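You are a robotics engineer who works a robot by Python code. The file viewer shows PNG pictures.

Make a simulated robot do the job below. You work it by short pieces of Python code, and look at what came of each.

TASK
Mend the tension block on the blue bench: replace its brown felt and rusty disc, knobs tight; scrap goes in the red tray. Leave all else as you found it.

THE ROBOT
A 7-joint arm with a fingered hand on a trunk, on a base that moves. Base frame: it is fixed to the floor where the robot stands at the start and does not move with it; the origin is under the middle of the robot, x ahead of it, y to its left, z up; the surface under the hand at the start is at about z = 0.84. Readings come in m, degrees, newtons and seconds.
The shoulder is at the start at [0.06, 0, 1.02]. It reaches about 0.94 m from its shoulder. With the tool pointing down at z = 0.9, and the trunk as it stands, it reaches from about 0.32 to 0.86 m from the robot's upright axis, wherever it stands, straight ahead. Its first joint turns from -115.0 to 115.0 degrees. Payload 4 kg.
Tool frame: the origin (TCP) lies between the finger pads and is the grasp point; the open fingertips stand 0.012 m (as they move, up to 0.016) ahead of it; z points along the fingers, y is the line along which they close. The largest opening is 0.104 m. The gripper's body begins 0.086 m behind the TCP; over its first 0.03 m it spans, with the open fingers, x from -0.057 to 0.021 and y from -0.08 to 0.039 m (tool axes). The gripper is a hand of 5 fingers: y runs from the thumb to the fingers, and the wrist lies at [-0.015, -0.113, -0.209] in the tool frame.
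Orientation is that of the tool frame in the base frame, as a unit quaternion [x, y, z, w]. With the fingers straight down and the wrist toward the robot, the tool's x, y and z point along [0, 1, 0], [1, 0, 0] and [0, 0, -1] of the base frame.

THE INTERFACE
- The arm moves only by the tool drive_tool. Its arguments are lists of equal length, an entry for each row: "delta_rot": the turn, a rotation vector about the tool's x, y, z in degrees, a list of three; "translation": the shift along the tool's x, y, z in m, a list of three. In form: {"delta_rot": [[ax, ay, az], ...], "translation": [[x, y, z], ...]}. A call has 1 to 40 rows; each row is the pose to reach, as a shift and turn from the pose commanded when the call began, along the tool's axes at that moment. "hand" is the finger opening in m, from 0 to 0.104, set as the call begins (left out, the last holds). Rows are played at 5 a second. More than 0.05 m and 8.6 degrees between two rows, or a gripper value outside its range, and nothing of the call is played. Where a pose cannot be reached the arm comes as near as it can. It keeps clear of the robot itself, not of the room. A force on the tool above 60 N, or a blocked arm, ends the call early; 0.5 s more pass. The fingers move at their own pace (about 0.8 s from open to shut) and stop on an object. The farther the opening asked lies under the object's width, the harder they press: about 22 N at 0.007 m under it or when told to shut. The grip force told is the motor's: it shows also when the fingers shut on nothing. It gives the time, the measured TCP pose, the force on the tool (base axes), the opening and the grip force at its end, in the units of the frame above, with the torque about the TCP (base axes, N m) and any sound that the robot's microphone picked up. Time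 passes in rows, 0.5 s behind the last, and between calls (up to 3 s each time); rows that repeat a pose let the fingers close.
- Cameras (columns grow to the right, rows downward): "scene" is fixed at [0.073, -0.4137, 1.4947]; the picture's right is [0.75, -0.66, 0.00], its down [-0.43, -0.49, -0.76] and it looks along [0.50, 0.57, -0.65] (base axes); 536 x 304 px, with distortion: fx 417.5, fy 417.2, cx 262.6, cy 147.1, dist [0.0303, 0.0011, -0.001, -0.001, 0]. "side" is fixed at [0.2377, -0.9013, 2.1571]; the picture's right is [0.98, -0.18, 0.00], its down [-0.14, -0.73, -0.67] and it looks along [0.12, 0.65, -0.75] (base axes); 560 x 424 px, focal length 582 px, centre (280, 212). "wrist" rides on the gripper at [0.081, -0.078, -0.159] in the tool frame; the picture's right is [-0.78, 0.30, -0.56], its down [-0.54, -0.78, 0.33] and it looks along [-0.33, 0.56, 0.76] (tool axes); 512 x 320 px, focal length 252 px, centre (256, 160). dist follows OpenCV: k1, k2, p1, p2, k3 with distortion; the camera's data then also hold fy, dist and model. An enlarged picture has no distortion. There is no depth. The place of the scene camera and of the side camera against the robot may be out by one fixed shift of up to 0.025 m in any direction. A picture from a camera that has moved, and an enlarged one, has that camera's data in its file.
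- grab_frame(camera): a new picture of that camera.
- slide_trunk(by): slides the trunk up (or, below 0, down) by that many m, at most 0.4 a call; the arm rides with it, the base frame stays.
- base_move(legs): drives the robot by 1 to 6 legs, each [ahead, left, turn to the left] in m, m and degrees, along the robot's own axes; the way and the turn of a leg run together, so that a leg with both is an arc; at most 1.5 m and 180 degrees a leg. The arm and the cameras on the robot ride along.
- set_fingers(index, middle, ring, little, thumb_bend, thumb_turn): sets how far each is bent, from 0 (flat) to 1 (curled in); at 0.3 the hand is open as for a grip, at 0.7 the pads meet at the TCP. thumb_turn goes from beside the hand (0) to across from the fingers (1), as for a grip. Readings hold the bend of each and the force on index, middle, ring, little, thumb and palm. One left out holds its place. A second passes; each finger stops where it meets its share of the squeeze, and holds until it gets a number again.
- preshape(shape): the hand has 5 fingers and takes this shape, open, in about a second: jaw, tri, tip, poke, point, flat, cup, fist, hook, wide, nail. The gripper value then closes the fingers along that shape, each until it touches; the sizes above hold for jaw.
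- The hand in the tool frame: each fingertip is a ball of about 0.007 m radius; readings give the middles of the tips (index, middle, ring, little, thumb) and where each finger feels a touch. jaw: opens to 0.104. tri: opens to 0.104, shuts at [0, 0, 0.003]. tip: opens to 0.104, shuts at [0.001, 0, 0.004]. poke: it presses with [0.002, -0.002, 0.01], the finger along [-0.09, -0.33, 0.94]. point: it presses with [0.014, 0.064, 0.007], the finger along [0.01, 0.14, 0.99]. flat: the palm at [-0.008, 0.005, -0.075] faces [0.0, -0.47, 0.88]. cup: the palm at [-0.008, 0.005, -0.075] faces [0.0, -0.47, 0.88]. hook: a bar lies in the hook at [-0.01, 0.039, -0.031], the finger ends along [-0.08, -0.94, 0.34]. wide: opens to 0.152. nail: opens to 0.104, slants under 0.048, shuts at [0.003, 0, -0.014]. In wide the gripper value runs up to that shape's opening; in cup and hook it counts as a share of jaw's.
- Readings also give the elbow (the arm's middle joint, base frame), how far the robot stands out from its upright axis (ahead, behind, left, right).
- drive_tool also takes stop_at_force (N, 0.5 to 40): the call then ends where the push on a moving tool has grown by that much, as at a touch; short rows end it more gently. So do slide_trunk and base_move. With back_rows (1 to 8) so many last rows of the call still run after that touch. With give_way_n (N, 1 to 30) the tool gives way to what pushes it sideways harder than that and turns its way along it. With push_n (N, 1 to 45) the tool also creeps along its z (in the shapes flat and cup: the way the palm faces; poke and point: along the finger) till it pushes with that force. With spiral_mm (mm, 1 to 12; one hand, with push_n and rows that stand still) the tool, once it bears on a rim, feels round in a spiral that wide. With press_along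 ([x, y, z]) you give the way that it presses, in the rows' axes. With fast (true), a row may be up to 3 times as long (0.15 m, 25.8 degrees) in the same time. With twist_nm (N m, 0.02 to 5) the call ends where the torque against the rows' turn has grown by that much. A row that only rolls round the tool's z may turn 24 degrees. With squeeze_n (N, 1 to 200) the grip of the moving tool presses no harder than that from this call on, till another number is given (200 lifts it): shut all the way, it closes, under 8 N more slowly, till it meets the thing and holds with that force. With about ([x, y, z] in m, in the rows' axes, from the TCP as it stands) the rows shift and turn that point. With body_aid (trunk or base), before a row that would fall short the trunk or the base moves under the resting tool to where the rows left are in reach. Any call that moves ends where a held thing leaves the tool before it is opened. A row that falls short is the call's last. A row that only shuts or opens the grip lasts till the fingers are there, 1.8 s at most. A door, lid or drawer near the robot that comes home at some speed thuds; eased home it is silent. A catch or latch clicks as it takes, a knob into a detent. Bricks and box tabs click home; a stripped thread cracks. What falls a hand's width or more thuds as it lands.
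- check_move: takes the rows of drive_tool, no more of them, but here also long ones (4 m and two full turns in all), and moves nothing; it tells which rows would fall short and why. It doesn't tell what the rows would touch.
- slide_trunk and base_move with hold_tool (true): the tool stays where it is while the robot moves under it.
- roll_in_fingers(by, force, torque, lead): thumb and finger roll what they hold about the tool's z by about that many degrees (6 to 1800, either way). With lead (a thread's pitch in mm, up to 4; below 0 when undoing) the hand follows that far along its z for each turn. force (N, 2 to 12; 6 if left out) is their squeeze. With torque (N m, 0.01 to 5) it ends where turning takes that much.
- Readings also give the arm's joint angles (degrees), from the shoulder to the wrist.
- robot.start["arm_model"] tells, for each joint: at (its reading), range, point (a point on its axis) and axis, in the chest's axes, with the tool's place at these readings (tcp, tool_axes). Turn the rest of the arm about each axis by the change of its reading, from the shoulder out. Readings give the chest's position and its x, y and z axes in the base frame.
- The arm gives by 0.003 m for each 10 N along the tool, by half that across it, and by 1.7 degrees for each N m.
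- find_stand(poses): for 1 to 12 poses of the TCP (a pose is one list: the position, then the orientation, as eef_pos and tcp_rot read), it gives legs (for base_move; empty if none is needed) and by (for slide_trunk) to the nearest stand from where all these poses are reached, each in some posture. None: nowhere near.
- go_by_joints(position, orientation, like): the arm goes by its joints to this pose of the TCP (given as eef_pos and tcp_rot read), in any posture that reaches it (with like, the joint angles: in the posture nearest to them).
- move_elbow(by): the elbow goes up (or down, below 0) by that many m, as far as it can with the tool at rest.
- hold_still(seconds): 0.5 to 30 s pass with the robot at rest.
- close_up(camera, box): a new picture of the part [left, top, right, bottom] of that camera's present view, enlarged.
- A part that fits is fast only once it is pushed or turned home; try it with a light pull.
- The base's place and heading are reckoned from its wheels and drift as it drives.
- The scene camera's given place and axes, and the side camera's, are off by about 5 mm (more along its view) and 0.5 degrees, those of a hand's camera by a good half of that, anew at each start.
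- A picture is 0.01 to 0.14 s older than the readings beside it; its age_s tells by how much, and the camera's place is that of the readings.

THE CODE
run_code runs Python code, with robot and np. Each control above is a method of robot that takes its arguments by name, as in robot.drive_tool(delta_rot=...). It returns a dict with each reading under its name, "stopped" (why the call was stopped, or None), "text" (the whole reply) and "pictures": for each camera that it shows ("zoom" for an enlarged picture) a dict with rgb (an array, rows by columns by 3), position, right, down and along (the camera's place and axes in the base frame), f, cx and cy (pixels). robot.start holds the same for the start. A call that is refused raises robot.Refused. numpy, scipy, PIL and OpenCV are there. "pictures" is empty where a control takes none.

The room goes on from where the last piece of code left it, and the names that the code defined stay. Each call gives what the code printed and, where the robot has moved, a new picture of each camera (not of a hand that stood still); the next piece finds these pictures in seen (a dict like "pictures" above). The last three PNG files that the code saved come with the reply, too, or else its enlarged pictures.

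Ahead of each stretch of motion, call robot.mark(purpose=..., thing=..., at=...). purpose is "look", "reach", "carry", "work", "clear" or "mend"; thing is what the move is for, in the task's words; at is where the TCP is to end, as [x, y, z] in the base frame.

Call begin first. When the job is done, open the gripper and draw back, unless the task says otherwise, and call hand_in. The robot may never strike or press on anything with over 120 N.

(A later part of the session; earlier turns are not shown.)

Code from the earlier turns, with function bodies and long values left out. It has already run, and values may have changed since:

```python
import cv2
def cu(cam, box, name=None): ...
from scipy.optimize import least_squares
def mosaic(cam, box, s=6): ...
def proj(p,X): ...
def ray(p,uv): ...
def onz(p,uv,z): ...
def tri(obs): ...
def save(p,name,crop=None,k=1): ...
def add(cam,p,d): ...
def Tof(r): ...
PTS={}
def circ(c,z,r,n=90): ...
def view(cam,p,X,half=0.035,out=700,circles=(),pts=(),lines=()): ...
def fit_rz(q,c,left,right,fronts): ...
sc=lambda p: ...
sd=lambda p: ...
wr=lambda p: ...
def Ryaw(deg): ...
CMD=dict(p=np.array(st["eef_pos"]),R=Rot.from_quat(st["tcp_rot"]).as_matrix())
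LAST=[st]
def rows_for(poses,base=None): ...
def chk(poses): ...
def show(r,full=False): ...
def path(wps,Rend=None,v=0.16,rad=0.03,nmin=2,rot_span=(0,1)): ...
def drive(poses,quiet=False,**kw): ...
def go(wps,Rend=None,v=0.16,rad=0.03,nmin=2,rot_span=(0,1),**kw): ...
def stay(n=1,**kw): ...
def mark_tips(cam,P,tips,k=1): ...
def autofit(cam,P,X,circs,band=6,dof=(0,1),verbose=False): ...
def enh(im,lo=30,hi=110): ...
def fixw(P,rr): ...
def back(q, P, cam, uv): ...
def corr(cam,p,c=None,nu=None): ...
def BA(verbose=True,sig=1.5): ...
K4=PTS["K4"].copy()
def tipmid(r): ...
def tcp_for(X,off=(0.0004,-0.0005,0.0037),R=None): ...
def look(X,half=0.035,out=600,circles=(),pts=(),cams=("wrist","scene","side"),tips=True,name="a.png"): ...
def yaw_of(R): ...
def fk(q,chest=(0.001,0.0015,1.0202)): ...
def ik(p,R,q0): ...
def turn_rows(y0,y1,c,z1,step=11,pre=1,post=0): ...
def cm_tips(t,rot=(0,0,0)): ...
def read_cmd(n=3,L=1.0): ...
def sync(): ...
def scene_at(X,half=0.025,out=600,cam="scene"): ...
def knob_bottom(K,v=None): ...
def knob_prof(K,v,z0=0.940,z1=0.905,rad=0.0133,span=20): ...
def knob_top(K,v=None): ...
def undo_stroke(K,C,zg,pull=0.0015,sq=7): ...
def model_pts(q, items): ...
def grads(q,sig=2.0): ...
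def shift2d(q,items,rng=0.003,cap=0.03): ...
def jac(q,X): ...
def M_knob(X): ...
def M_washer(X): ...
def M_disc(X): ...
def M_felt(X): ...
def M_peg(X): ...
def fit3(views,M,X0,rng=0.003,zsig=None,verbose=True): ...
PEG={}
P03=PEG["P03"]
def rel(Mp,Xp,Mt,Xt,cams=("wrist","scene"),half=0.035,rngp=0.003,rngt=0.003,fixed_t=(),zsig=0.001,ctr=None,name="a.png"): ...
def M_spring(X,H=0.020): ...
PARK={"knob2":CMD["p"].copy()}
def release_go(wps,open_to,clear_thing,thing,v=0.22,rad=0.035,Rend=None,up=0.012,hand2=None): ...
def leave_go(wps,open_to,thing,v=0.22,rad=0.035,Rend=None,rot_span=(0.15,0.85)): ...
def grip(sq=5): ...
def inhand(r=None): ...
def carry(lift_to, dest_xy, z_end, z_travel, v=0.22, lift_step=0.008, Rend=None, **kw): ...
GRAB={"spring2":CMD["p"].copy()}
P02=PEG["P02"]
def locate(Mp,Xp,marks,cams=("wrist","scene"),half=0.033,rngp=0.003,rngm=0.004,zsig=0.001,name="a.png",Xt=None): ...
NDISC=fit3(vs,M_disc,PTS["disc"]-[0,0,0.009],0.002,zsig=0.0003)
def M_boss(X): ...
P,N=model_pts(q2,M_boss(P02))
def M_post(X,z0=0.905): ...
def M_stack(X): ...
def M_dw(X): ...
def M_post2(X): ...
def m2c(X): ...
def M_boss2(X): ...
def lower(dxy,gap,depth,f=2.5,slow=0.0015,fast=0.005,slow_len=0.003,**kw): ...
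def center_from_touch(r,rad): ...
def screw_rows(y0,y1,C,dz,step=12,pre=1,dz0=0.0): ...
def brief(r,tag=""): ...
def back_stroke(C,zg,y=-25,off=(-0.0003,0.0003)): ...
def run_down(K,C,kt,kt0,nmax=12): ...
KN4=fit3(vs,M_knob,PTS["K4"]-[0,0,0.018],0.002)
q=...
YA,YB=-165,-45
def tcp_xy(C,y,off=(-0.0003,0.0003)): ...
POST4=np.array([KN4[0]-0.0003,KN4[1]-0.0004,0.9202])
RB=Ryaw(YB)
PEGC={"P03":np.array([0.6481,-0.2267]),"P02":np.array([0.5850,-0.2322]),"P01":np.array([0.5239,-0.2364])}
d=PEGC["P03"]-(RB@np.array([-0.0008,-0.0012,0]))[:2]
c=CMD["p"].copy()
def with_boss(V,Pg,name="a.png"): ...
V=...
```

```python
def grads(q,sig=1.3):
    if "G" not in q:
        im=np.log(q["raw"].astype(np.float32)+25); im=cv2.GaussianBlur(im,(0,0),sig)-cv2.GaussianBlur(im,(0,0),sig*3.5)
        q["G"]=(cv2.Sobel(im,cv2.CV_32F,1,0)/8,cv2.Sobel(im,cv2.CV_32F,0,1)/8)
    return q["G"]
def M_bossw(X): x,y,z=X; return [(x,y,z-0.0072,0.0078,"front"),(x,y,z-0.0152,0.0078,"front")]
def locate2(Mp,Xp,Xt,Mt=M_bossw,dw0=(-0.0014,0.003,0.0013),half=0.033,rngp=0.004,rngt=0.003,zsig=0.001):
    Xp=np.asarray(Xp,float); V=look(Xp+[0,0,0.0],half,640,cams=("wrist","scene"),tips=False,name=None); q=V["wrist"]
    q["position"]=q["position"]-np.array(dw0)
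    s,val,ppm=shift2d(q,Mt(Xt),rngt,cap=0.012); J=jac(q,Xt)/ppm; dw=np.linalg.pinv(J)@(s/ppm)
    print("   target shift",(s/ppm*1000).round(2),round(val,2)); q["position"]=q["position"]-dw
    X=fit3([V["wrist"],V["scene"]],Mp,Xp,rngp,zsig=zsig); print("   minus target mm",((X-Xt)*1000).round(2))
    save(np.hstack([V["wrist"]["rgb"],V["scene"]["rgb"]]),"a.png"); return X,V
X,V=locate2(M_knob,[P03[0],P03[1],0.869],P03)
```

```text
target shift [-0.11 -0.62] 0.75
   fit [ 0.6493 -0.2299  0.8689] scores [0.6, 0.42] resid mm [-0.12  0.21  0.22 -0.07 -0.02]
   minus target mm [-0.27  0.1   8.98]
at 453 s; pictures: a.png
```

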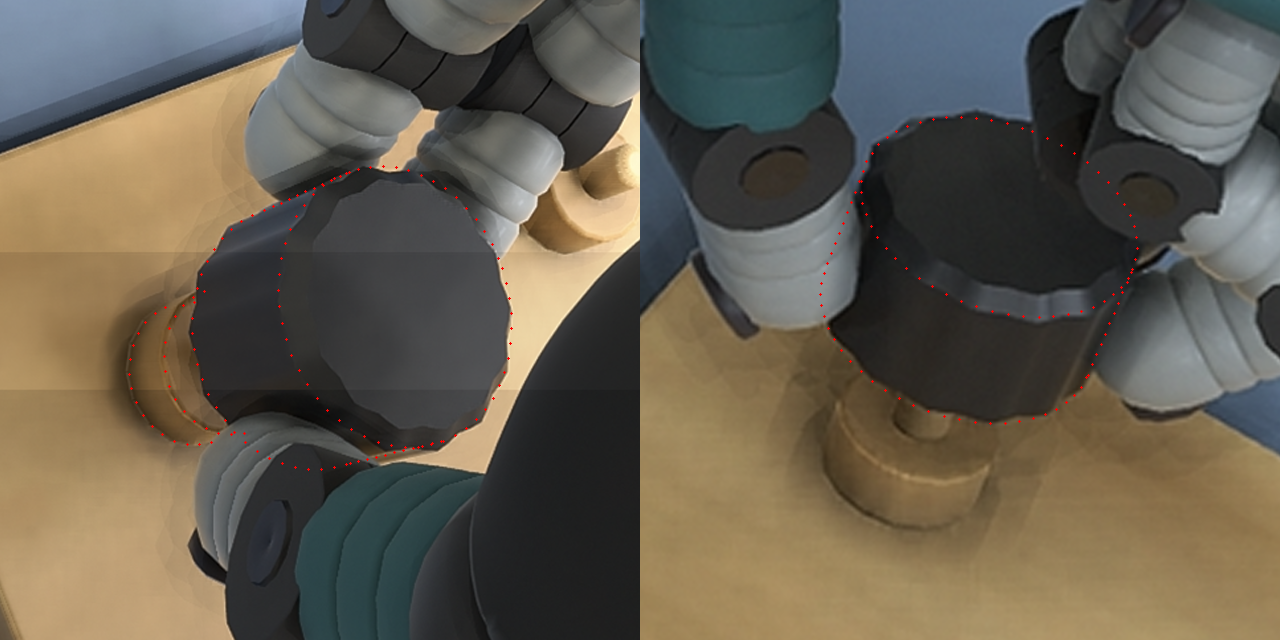

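```python
r=lower((0.0003,-0.0001),0.009,0.0069)
if not r["stopped"] or CMD["p"][2]<0.869:
    PARK["knob4"]=CMD["p"].copy(); c=CMD["p"].copy()
    C4c=np.array([0.5018,-0.1091]); g=np.r_[C4c-(RB@np.array([-0.0012,-0.0003,0]))[:2],0.9078]
    robot.mark(purpose="reach",thing="spring of post 4",at=g.tolist())
    r=drive([(c,CMD["R"])]+path([[c[0],c[1],0.945],[g[0],g[1],0.972],g],RB,0.18,0.035),hand=0.040)
    V=look([K4[0],K4[1],0.903],half=0.036,out=600,circles=[(POST4,0.9127,0.012)],cams=("wrist","scene"),name=None)
    save(np.hstack([V["wrist"]["rgb"],V["scene"]["rgb"],scene_at(P03,0.03,600)["rgb"]]),"a.png")
```

```text
t 455.2 pos [0.6496, -0.2266, 0.8674] cmd [ 0.6498 -0.2271  0.8676] rot err [-0.26  0.02  0.03] F [-1.1, 0.2, -0.1] T [0.0, -0.01, 0.03] w 0.019 gf 5.0 ff [1.7, 2.9, 0.0, 0.0, 4.5, 0.0] stopped: None
   touch : [[0.0063, 0.0106, 0.004], [-0.0071, 0.0108, 0.004], None, None, [-0.0008, -0.0141, 0.0037]]
   joints allow a turn about the tool's z of : [100.0, -130.0]
   tips [0.0085, 0.0146, 0.0039] [-0.0081, 0.0161, 0.0034] [-0.0003, -0.0192, 0.0029] | chest axes: [[1.0, 0.0, -0.0019], [0.0, 1.0, -0.0002], [0.0019, 0.0002, 1.0]]
t 459.3 pos [0.5029, -0.107, 0.9082] cmd [ 0.5029 -0.1085  0.9078] rot err [-0.04  0.11  0.03] F [0.7, 0.2, 0.6] T [0.01, -0.03, 0.06] w 0.0398 gf 0.0 ff [0.0, 0.1, 0.1, 0.1, 0.1, 0.0] stopped: None
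   joints allow a turn about the tool's z of : [170.0, -20.0]
   tips [0.0078, 0.027, 0.0039] [-0.0096, 0.0265, 0.0047] [0.0002, -0.0278, 0.0022] | chest axes: [[1.0, 0.0, -0.0012], [0.0, 1.0, -0.0007], [0.0012, 0.0007, 1.0]]
at 459 s; pictures: scene, wrist, side, a.png
```

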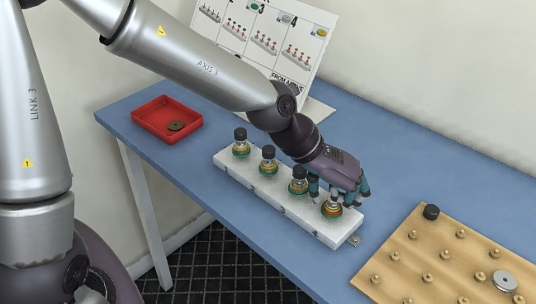

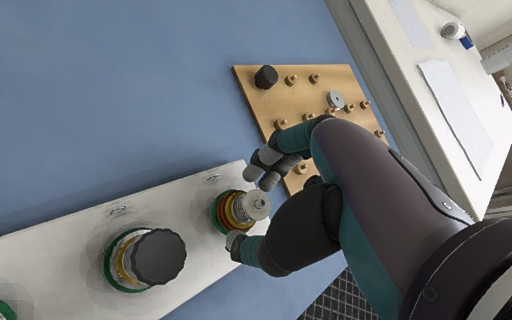

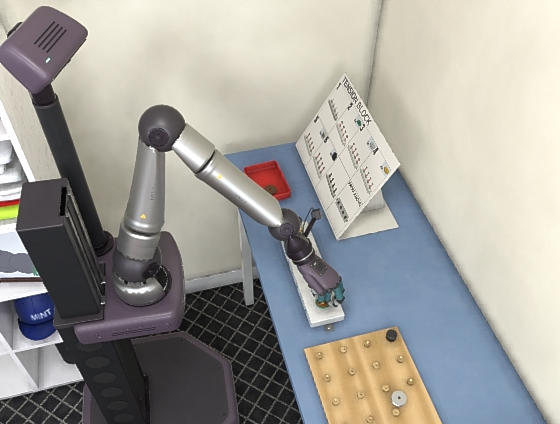

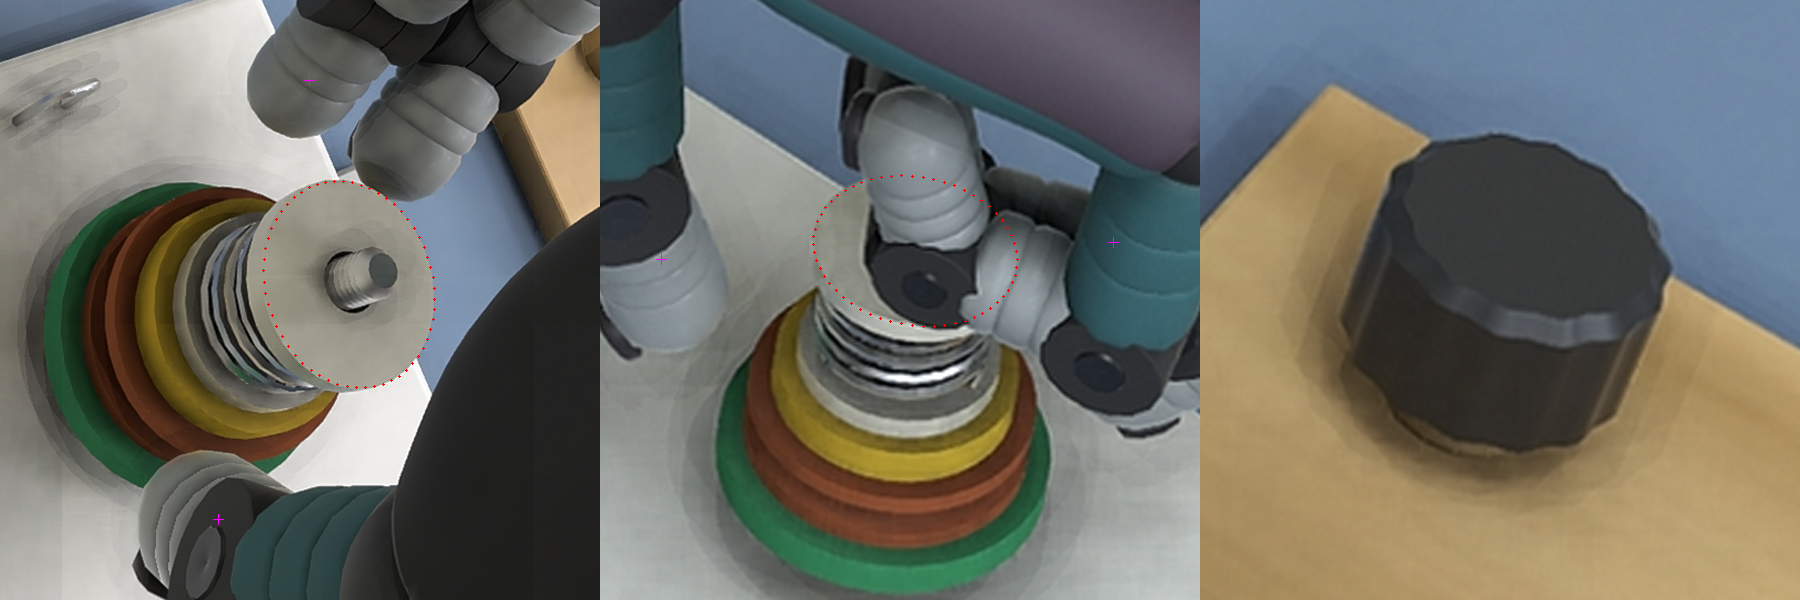

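```python
r=grip(6); cc=center_from_touch(r,0.0115); print(cc)
if min(r["finger forces"][0],r["finger forces"][1],r["finger forces"][4])>0.3:
    d=PEGC["P02"]-(RB@np.array([-0.0012,-0.0006,0]))[:2]
    robot.mark(purpose="carry",thing="spring of post 4",at=[d[0],d[1],0.8695])
    r=carry(0.940,d,0.8845,(0.97,0.945),v=0.18)
    X,V=locate2(M_spring,[P02[0],P02[1],0.868],P02)
```

```text
t 461.1 pos [0.5028, -0.1072, 0.9082] cmd [ 0.5029 -0.1085  0.9078] rot err [-0.04  0.11  0.03] F [0.1, -0.2, 0.9] T [-0.05, -0.01, -0.01] w 0.0167 gf 4.3 ff [2.1, 2.8, 0.1, 0.0, 4.4, 0.0] stopped: None
   mean force : [0.01, -0.3, 0.15]
   touch : [[0.0048, 0.0108, 0.0042], [-0.006, 0.0102, 0.0035], None, None, [0.0003, -0.0101, 0.0024]]
   joints allow a turn about the tool's z of : [170.0, -20.0]
   tips [0.0092, 0.0138, 0.004] [-0.0074, 0.0147, 0.0034] [-0.0004, -0.0175, 0.0036] | chest axes: [[1.0, 0.0, -0.0012], [0.0, 1.0, -0.0007], [0.0012, 0.0007, 1.0]]
[-2.14964590e-05  7.70029912e-04]
t 464.6 pos [0.5868, -0.232, 0.8837] cmd [ 0.5863 -0.2318  0.8845] rot err [0.02 0.26 0.18] F [0.3, -0.3, -0.5] T [-0.02, -0.03, 0.0] w 0.0159 gf 6.1 ff [1.9, 3.6, 0.1, 0.0, 5.6, 0.1] stopped: None
   touch : [[0.0046, 0.0108, 0.0043], [-0.0076, 0.0092, 0.004], None, None, [-0.0003, -0.0107, 0.0032]]
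   joints allow a turn about the tool's z of : [130.0, -160.0]
   tips [0.0092, 0.0138, 0.004] [-0.0083, 0.015, 0.0045] [-0.0004, -0.0175, 0.0036] | chest axes: [[1.0, 0.0, -0.0016], [0.0, 1.0, -0.0002], [0.0016, 0.0002, 1.0]]
   target shift [ 1.03 -1.07] 0.68
   fit [ 0.5874 -0.2347  0.8687] scores [0.75, 0.67] resid mm [ 0.04 -0.12 -0.12  0.07  0.14]
   minus target mm [0.23 0.25 8.75]
at 465 s; pictures: scene, wrist, side, a.png
```

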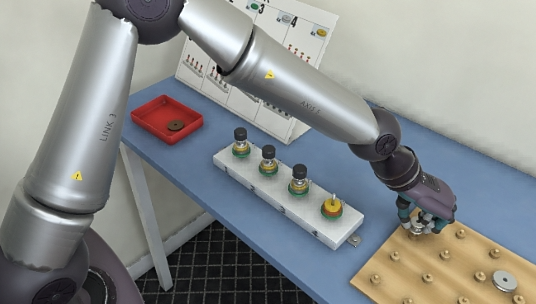

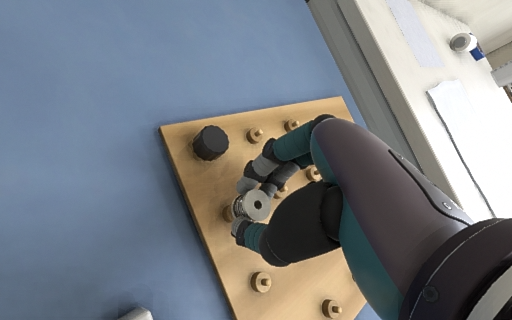

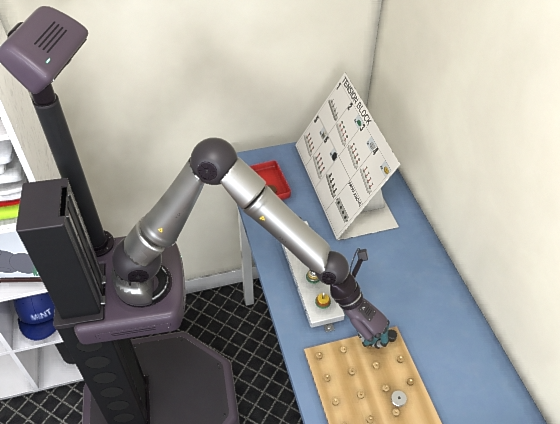

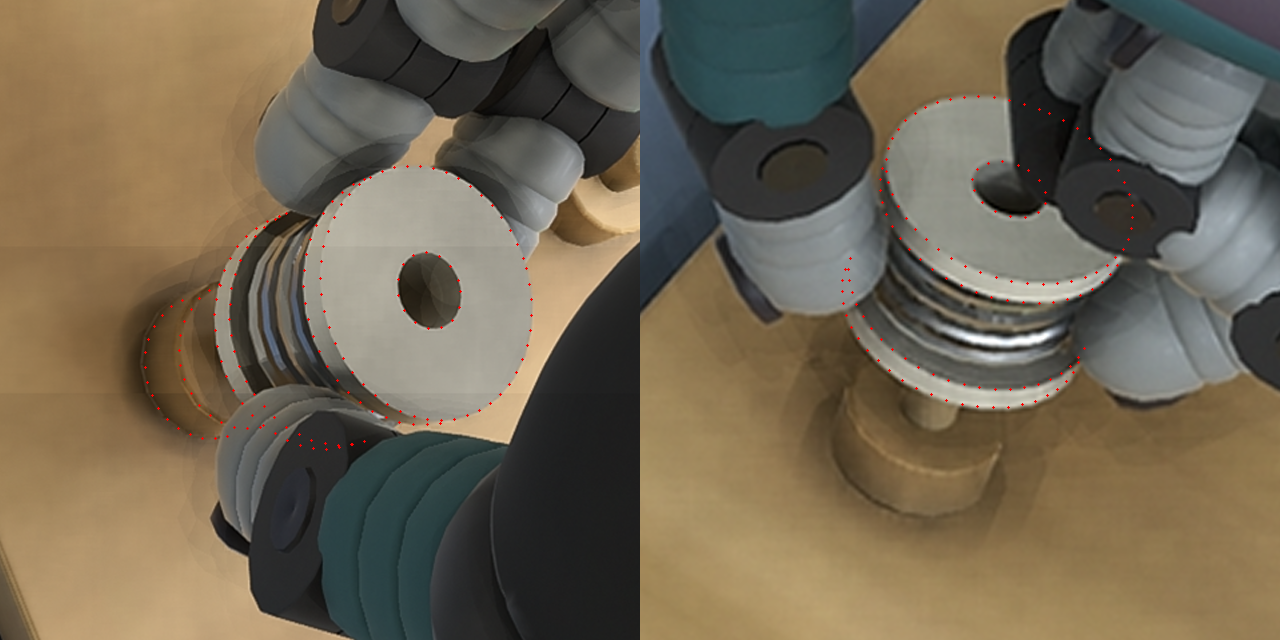

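```python
vs=[scene_at([K4[0],K4[1],0.897],0.034,600),scene_at([K4[0],K4[1],0.897],0.034,600,"side")]
XW4=fit3(vs,M_washer,np.array([KN4[0],KN4[1],0.8877]),0.002,zsig=0.0005)
def M_shaft(X): x,y,z=X; return [(x,y,z,0.0019,"back"),(x,y,z-0.002,0.0029,("sil",z-0.027)),(x,y,z-0.0135,0.003,"front")]
XP4=fit3(vs,M_shaft,np.array([KN4[0],KN4[1],0.9203]),0.0015,zsig=0.0003)
save(np.hstack([v["rgb"] for v in vs]),"b.png")
r=lower((-0.0002,-0.0002),0.0087,0.0069)
if not r["stopped"] or CMD["p"][2]<0.871:
    PARK["spring4"]=CMD["p"].copy(); c=CMD["p"].copy()
    g=np.r_[C4c-(RB@np.array([-0.0003,-0.0003,0]))[:2],0.8986]
    robot.mark(purpose="reach",thing="yellow washer of post 4",at=g.tolist())
    r=drive([(c,CMD["R"])]+path([[c[0],c[1],0.94],[g[0],g[1],0.968],g],RB,0.17,0.035),hand=0.040)
    V=look([K4[0],K4[1],0.893],half=0.034,out=640,circles=[(XW4,XW4[2]+0.005,0.0145)],cams=("wrist","scene"))
```

```text
fit [ 0.5021 -0.1099  0.8878] scores [0.78, 0.65] resid mm [-0.13 -0.19  0.03  0.24  0.05]
   fit [ 0.5021 -0.1101  0.9202] scores [0.51, 0.44] resid mm [ 0.05 -0.09 -0.07  0.04 -0.06]
t 466.5 pos [0.5843, -0.2309, 0.8737] cmd [ 0.5843 -0.2309  0.8737] rot err [-0.04  0.11 -0.08] F [1.8, -0.7, -0.1] T [0.02, -0.01, -0.04] w 0.0156 gf 6.3 ff [2.9, 3.9, 0.1, 0.0, 5.3, 0.0] stopped: stopped in row 7: the force on the tool changed by as much as was asked; the commanded pose now lies on the row's line, as far along as the tool got
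   touch : [[0.0064, 0.0103, 0.0039], [-0.0071, 0.0103, 0.0037], None, None, [-0.0003, -0.0115, 0.0034]]
   joints allow a turn about the tool's z of : [130.0, -170.0]
   stopped in row 7 : the force on the tool changed by as much as was asked; the commanded pose now lies on the row's line, as far along as the tool got
   tips [0.0092, 0.0138, 0.004] [-0.0083, 0.015, 0.0045] [-0.0004, -0.0175, 0.0036] | stopped in row 7: the force on the tool changed by as much as was asked; the commanded pose now lies on the row's line, as far along as the tool got
at 466 s; pictures: scene, wrist, side, b.png
```

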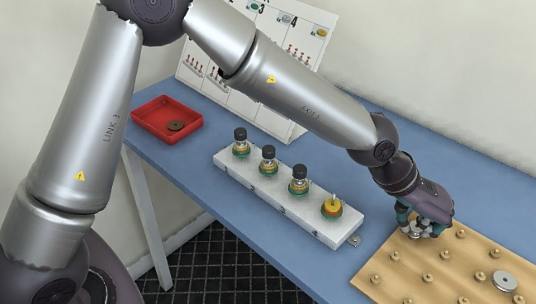

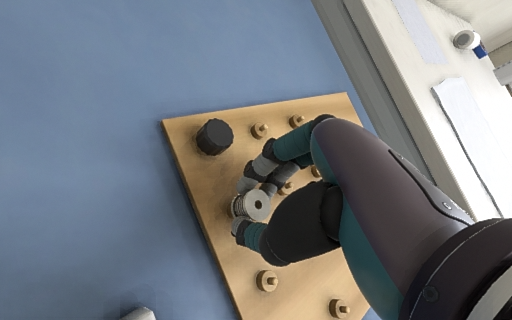

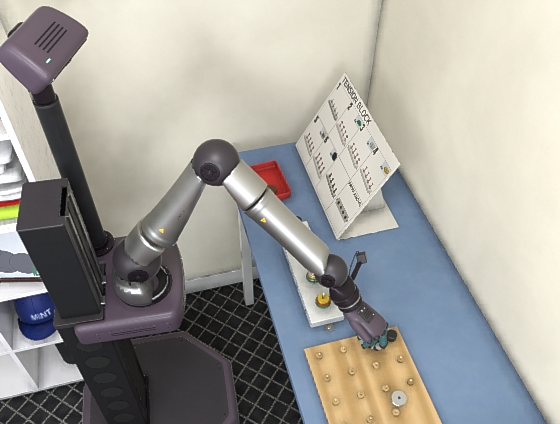

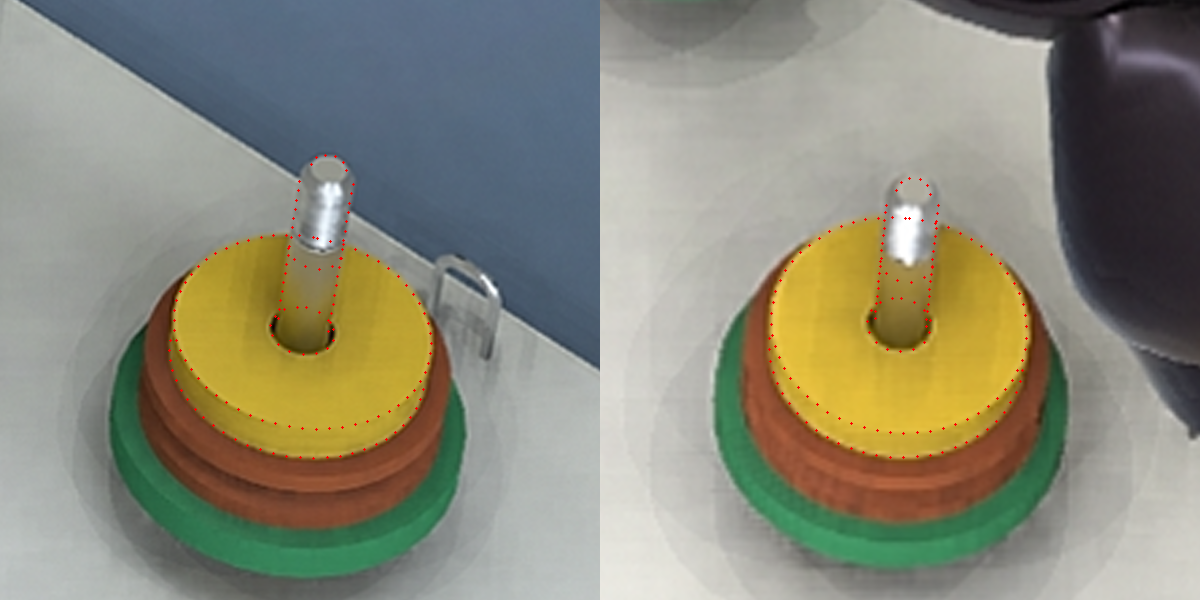

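```python
print(CMD["p"])
V=look([P02[0],P02[1],0.862],half=0.033,out=640,cams=("wrist","scene"),tips=False,name=None)
X=fit3([V["scene"]],M_spring,np.array([P02[0],P02[1],0.858]),0.003,zsig=0.0003); print((X-P02)*1000)
save(np.hstack([V["wrist"]["rgb"],V["scene"]["rgb"]]),"a.png")
```

```text
[ 0.58560529 -0.2319929   0.8743852 ]
   fit [ 0.5867 -0.2349  0.858 ] scores [0.6] resid mm [-0.  0. -0.]
[-0.46128899 -0.00309116 -1.96033904]
at 466 s; pictures: a.png
```

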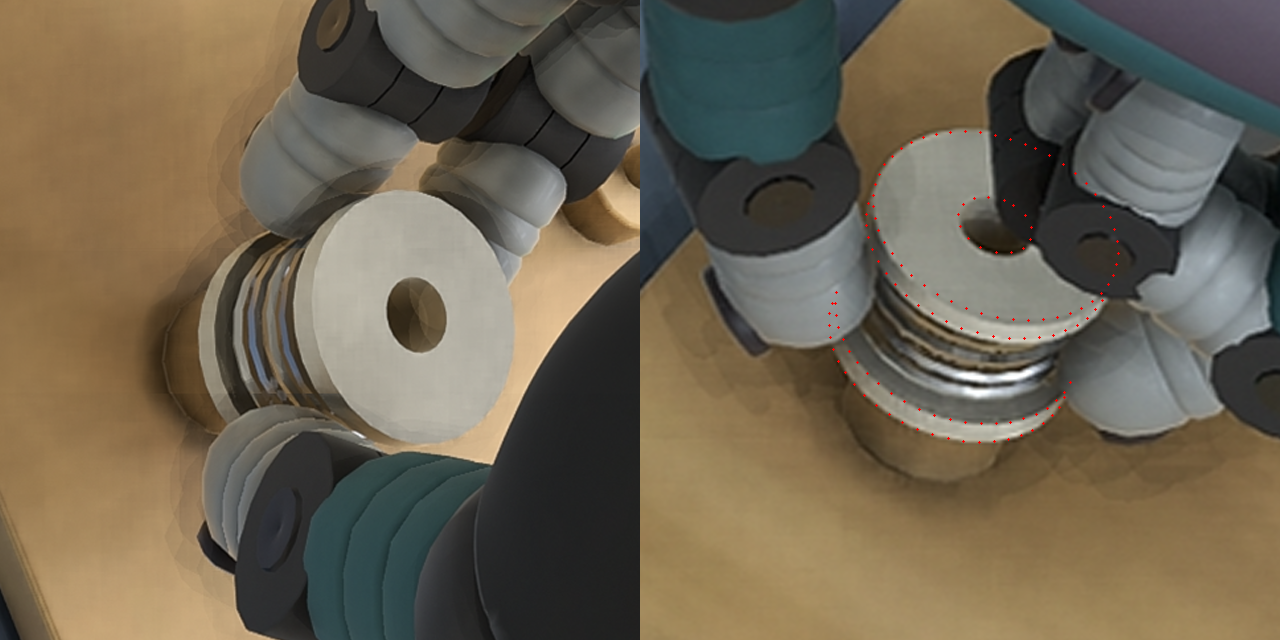

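```python
c=CMD["p"].copy()
r=drive([(c+[0.0006,0,-z],RB) for z in (0.0015,0.0033,0.0049)],stop_at_force=3.5)
if r["stopped"]: sync()
if CMD["p"][2]<0.8712:
    PARK["spring4"]=CMD["p"].copy(); c=CMD["p"].copy()
    g=np.r_[C4c-(RB@np.array([-0.0003,-0.0003,0]))[:2],0.8986]
    robot.mark(purpose="reach",thing="yellow washer of post 4",at=g.tolist())
    r=drive([(c,CMD["R"])]+path([[c[0],c[1],0.94],[g[0],g[1],0.968],g],RB,0.17,0.035),hand=0.040)
    V=look([K4[0],K4[1],0.893],half=0.034,out=640,circles=[(XW4,XW4[2]+0.005,0.0145)],cams=("wrist","scene"))
```

```text
t 467.4 pos [0.5875, -0.2336, 0.8694] cmd [ 0.5862 -0.232   0.8695] rot err [-0.04  0.11 -0.08] F [1.4, 1.2, -0.2] T [0.03, -0.01, -0.04] w 0.0156 gf 5.6 ff [3.6, 3.6, 0.1, 0.0, 5.5, 0.0] stopped: None
   touch : [[0.0049, 0.0108, 0.003], [-0.0073, 0.0102, 0.0044], None, None, [0.0007, -0.0111, 0.0029]]
   joints allow a turn about the tool's z of : [130.0, -170.0]
   tips [0.0077, 0.0138, 0.0039] [-0.0083, 0.015, 0.0045] [-0.0004, -0.0175, 0.0036] | chest axes: [[1.0, 0.0001, -0.0018], [-0.0001, 1.0, -0.0003], [0.0018, 0.0003, 1.0]]
t 471.3 pos [0.503, -0.1079, 0.8989] cmd [ 0.5022 -0.1091  0.8986] rot err [-0.04  0.11 -0.08] F [0.0, -0.9, -0.4] T [-0.03, 0.0, 0.01] w 0.0393 gf 0.1 ff [0.0, 0.0, 0.1, 0.1, 0.1, 0.1] stopped: None
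   joints allow a turn about the tool's z of : [170.0, -20.0]
   tips [0.0082, 0.0272, 0.0036] [-0.0089, 0.0264, 0.0046] [0.0002, -0.0282, 0.0032] | chest axes: [[1.0, 0.0, -0.0012], [0.0, 1.0, -0.0007], [0.0012, 0.0007, 1.0]]
at 471 s; pictures: scene, wrist, side, a.png
```

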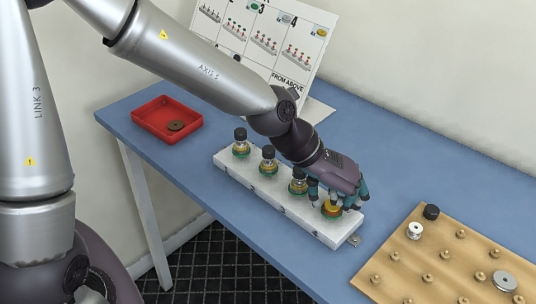

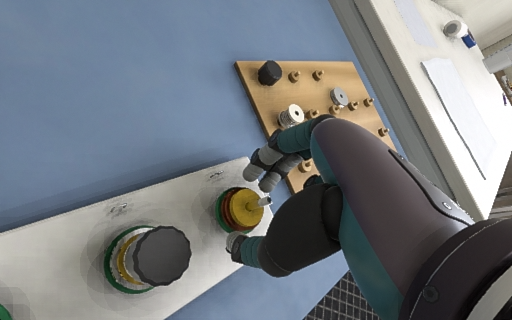

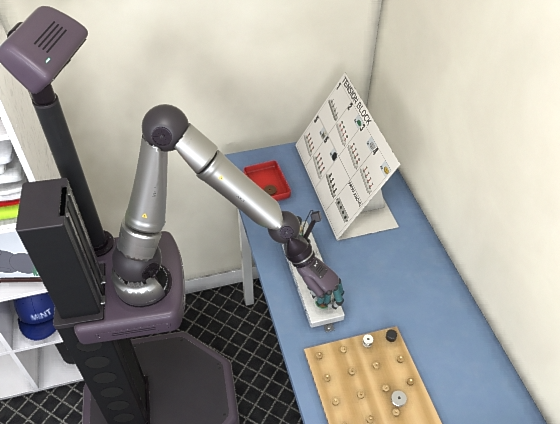

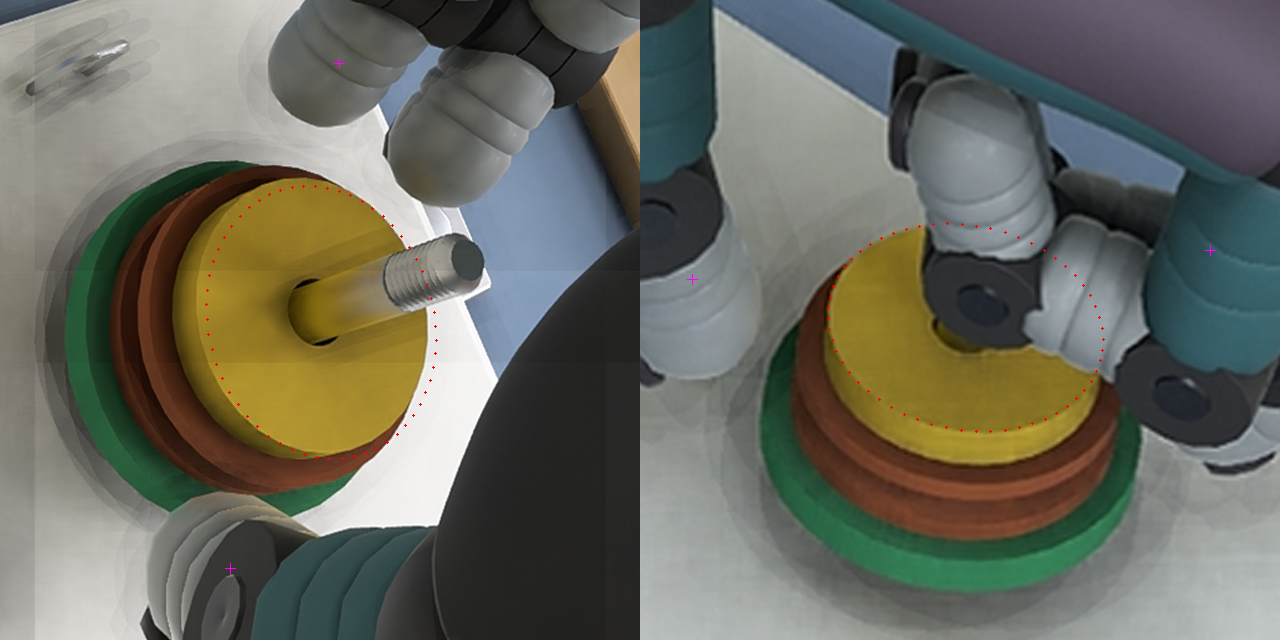

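```python
r=stay(2,hand=0.0,squeeze_n=5); print(r["fingertips"])
T=np.array([t for t in r["touch"][:5] if t is not None]); 
if len(T)==3:
    s=least_squares(lambda c:[np.linalg.norm(t[:2]-c[:2])-c[2] for t in T],[0,0.,0.015]); print("circle",s.x)
V=look([K4[0],K4[1],0.893],half=0.034,out=640,circles=[(XW4,XW4[2]+0.005,0.0145)],cams=("wrist","scene"))
```

```text
t 473.0 pos [0.5029, -0.1083, 0.8991] cmd [ 0.5022 -0.1091  0.8986] rot err [-0.04  0.11 -0.08] F [0.5, -0.4, 1.6] T [-0.01, -0.02, -0.03] w 0.0227 gf 4.7 ff [2.7, 2.7, 0.1, 0.1, 4.7, 0.0] stopped: None
   mean force : [0.11, -0.26, 0.6]
   touch : [[0.0064, 0.0144, 0.0041], [-0.0053, 0.0139, 0.0076], None, None, [0.001, -0.0129, 0.0038]]
   joints allow a turn about the tool's z of : [170.0, -20.0]
   tips [0.0092, 0.0194, 0.0042] [-0.0097, 0.0175, 0.0034] [-0.0001, -0.019, 0.003] | chest axes: [[1.0, 0.0, -0.0011], [0.0, 1.0, -0.0007], [0.0011, 0.0007, 1.0]]
[[0.0092, 0.0194, 0.0042], [-0.0097, 0.0175, 0.0034], [-0.0252, -0.007, -0.0611], [-0.0359, -0.008, -0.067], [-0.0001, -0.019, 0.003]]
circle [0.00110068 0.00126415 0.01416451]
at 473 s; pictures: scene, wrist, side, a.png
```

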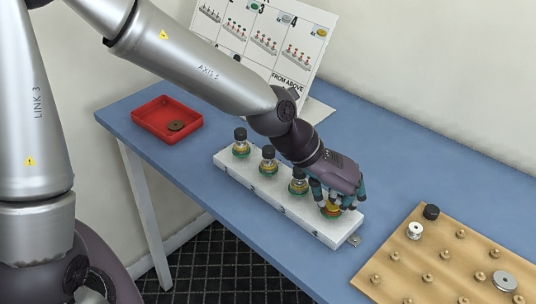

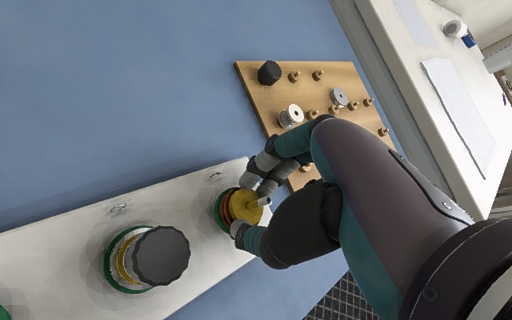

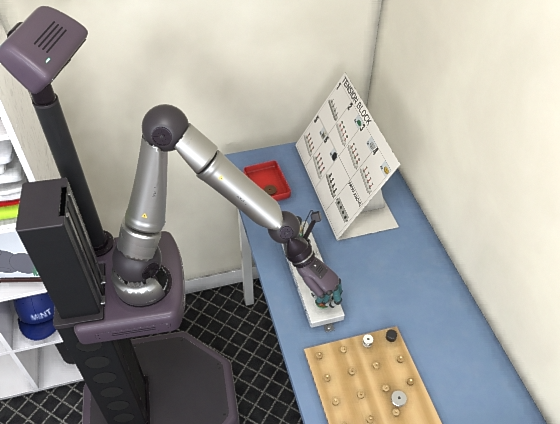

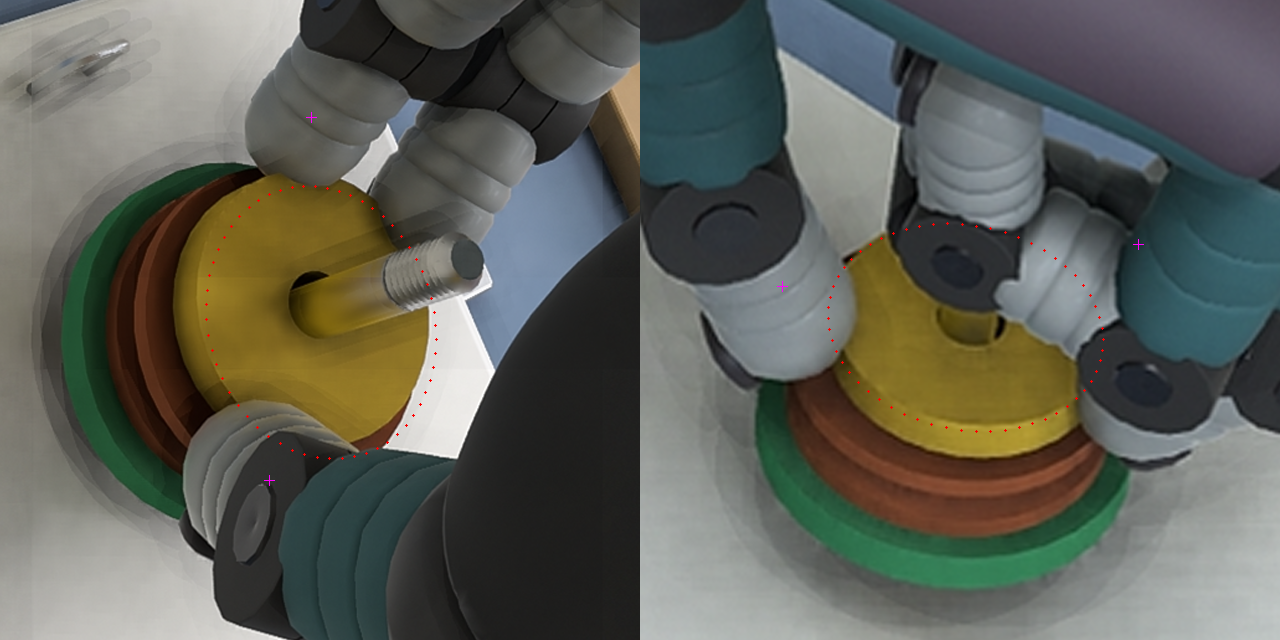

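```python
GRAB["washer4"]=CMD["p"].copy(); c=CMD["p"].copy()
robot.mark(purpose="carry",thing="yellow washer of post 4",at=[0.524,-0.2364,0.865])
r=drive([(c+[0,0,z],RB) for z in (0.002,0.0055,0.010)]); print(r["fingertips"])
V=look([K4[0],K4[1],0.9],half=0.034,out=640,circles=[(XW4,XW4[2]+0.015,0.0145)],cams=("wrist","scene"))
```

```text
t 474.1 pos [0.5011, -0.1082, 0.9082] cmd [ 0.5022 -0.1091  0.9086] rot err [-0.04  0.11 -0.08] F [-0.3, 0.2, 0.3] T [-0.02, 0.03, 0.01] w 0.0227 gf 5.2 ff [2.2, 2.0, 0.0, 0.0, 4.5, 0.0] stopped: None
   touch : [[0.0072, 0.0133, 0.004], [-0.0071, 0.0131, 0.0039], None, None, [0.0009, -0.013, 0.0058]]
   joints allow a turn about the tool's z of : [170.0, -20.0]
   tips [0.0092, 0.0194, 0.0042] [-0.0097, 0.0175, 0.0034] [-0.0001, -0.019, 0.003] | chest axes: [[1.0, 0.0, -0.001], [0.0, 1.0, -0.0007], [0.001, 0.0007, 1.0]]
[[0.0092, 0.0194, 0.0042], [-0.0097, 0.0175, 0.0034], [-0.0243, -0.006, -0.0641], [-0.0365, -0.0055, -0.0686], [-0.0001, -0.019, 0.003]]
at 474 s; pictures: scene, wrist, side, a.png
```

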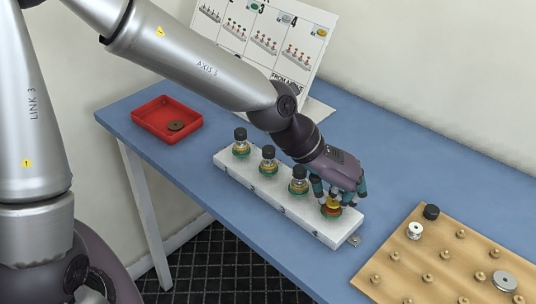

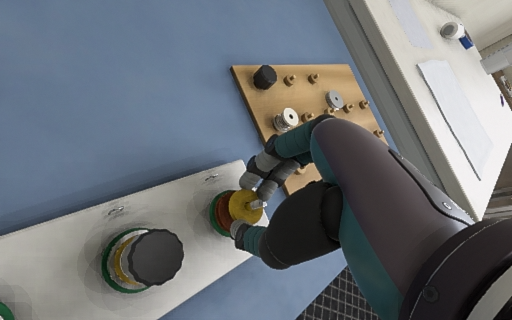

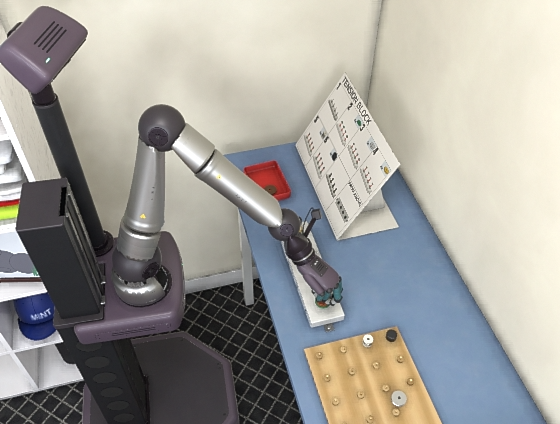

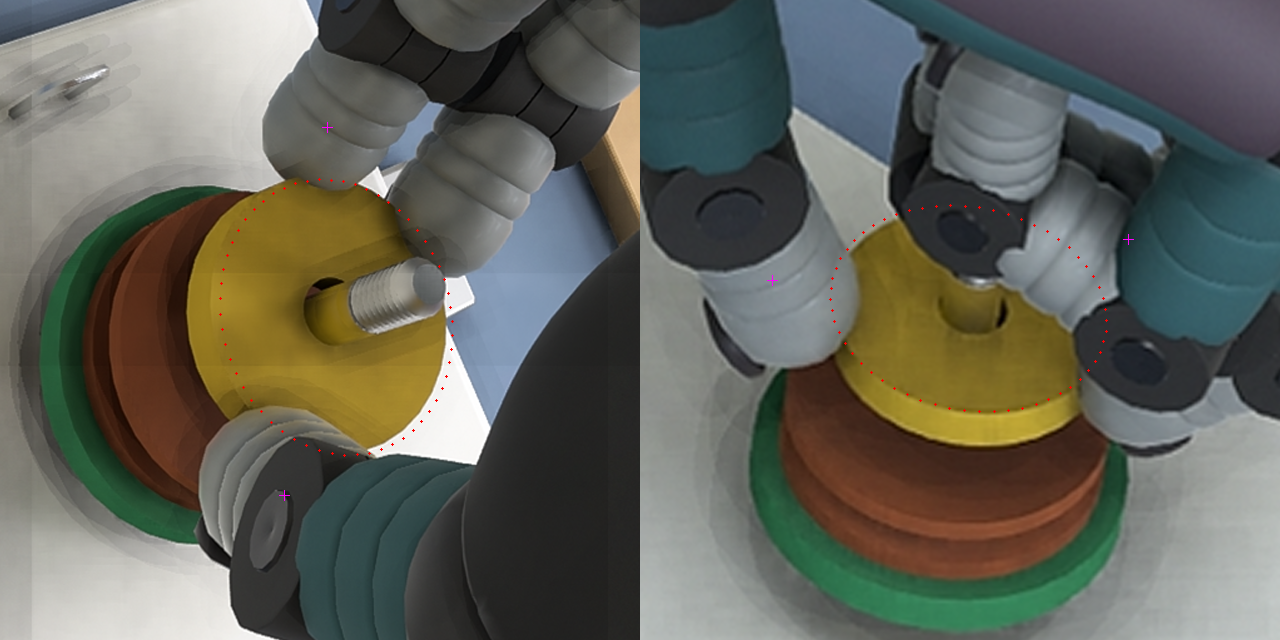

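```python
POST4=np.array([0.5021,-0.1100,0.9202])
for n in("P22","P23","P32"):
    for y in(-20,-10,0): print(n,y,(Ryaw(y).T@(PTS[n]-NDISC))[:2].round(4))
RD=Ryaw(-10); dN=NDISC[:2]+[-0.0018,0.0042]
print(chk([(CMD["p"]+[0,0,0.05],RB),(np.r_[dN,0.94],RD),(np.r_[dN,0.858],RD)]))
q=np.array(LAST[0]["joint angles"]); c=CMD["p"]
for u in np.linspace(0,1,6):
    q=ik(np.r_[c[:2]+(dN-c[:2])*u,0.95],Ryaw(-45+35*u),q); print(q.round(0))
print(ik(np.r_[dN,0.858],RD,q).round(0))
```

```text
P22 -20 [ 0.0206 -0.0312]
P22 -10 [ 0.0257 -0.0271]
P22 0 [ 0.0301 -0.0222]
P23 -20 [0.0465 0.0257]
P23 -10 [0.0413 0.0334]
P23 0 [0.0349 0.0401]
P32 -20 [-0.0345 -0.0059]
P32 -10 [-0.033  -0.0118]
P32 0 [-0.0304 -0.0173]
every row is in reach
fingertips at the last pose, as now bent (base frame): [[0.638, -0.376, 0.854], [0.634, -0.393, 0.854], [0.607, -0.405, 0.922], [0.605, -0.416, 0.927], [0.599, -0.378, 0.855]]
[-39.  17. -52. 114. -18.  25.  51.]
[-15.  18. -36. 109.  -5.  21.  26.]
[  9.  22. -19. 102.   8.  21.   0.]
[ 27.  28.  -6.  92.  16.  25. -20.]
[ 37.  36.   2.  79.  20.  32. -33.]
[ 43.  45.   5.  63.  21.  41. -43.]
[ 45.  52.   9.  67.  23.  31. -48.]
at 474 s; pictures: scene, wrist, side
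```

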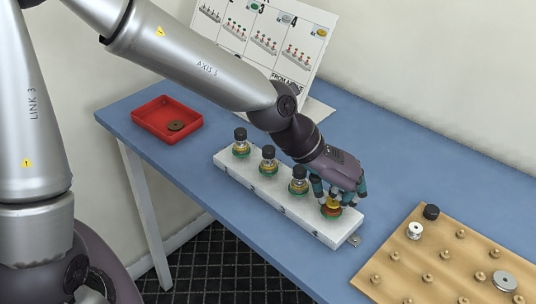

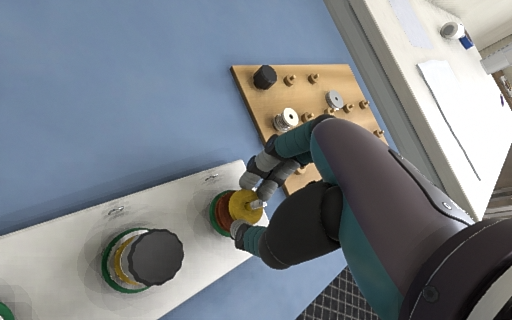

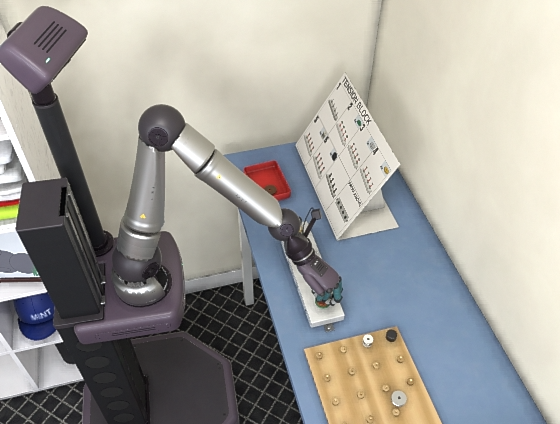

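```python
d=dN-(RD@np.array([0.0003,0.0005,0]))[:2]
robot.mark(purpose="carry",thing="yellow washer of post 4",at=[d[0],d[1],0.866])
r=carry(0.936,d,0.8725,(0.965,0.935),v=0.16,lift_step=0.007,Rend=RD); print(r["fingertips"],r["joint angles"])
V=look(NDISC+[0,0,0.012],half=0.04,out=640,tips=False,circles=[(NDISC,0.854,0.0172)])
```

```text
t 479.4 pos [0.6169, -0.381, 0.8722] cmd [ 0.617  -0.3816  0.8725] rot err [-0.09 -0.07  0.02] F [0.0, -0.9, 0.3] T [-0.02, -0.02, 0.03] w 0.0223 gf 4.7 ff [2.5, 2.0, 0.1, 0.0, 4.1, 0.1] stopped: None
   touch : [[0.0084, 0.0141, 0.0038], [-0.0075, 0.0126, 0.0037], None, None, [0.0008, -0.0117, 0.0053]]
   joints allow a turn about the tool's z of : [120.0, -60.0]
   tips [0.0092, 0.0194, 0.0042] [-0.0097, 0.0175, 0.0034] [-0.0001, -0.019, 0.003] | chest axes: [[1.0, 0.0, -0.0016], [0.0, 1.0, 0.0008], [0.0016, -0.0008, 1.0]]
[[0.0092, 0.0194, 0.0042], [-0.0097, 0.0175, 0.0034], [-0.0243, -0.006, -0.0641], [-0.0365, -0.0055, -0.0686], [-0.0001, -0.019, 0.003]] [45.4, 50.4, 8.8, 67.5, 22.5, 31.9, -47.7]
at 479 s; pictures: scene, wrist, side, a.png
```

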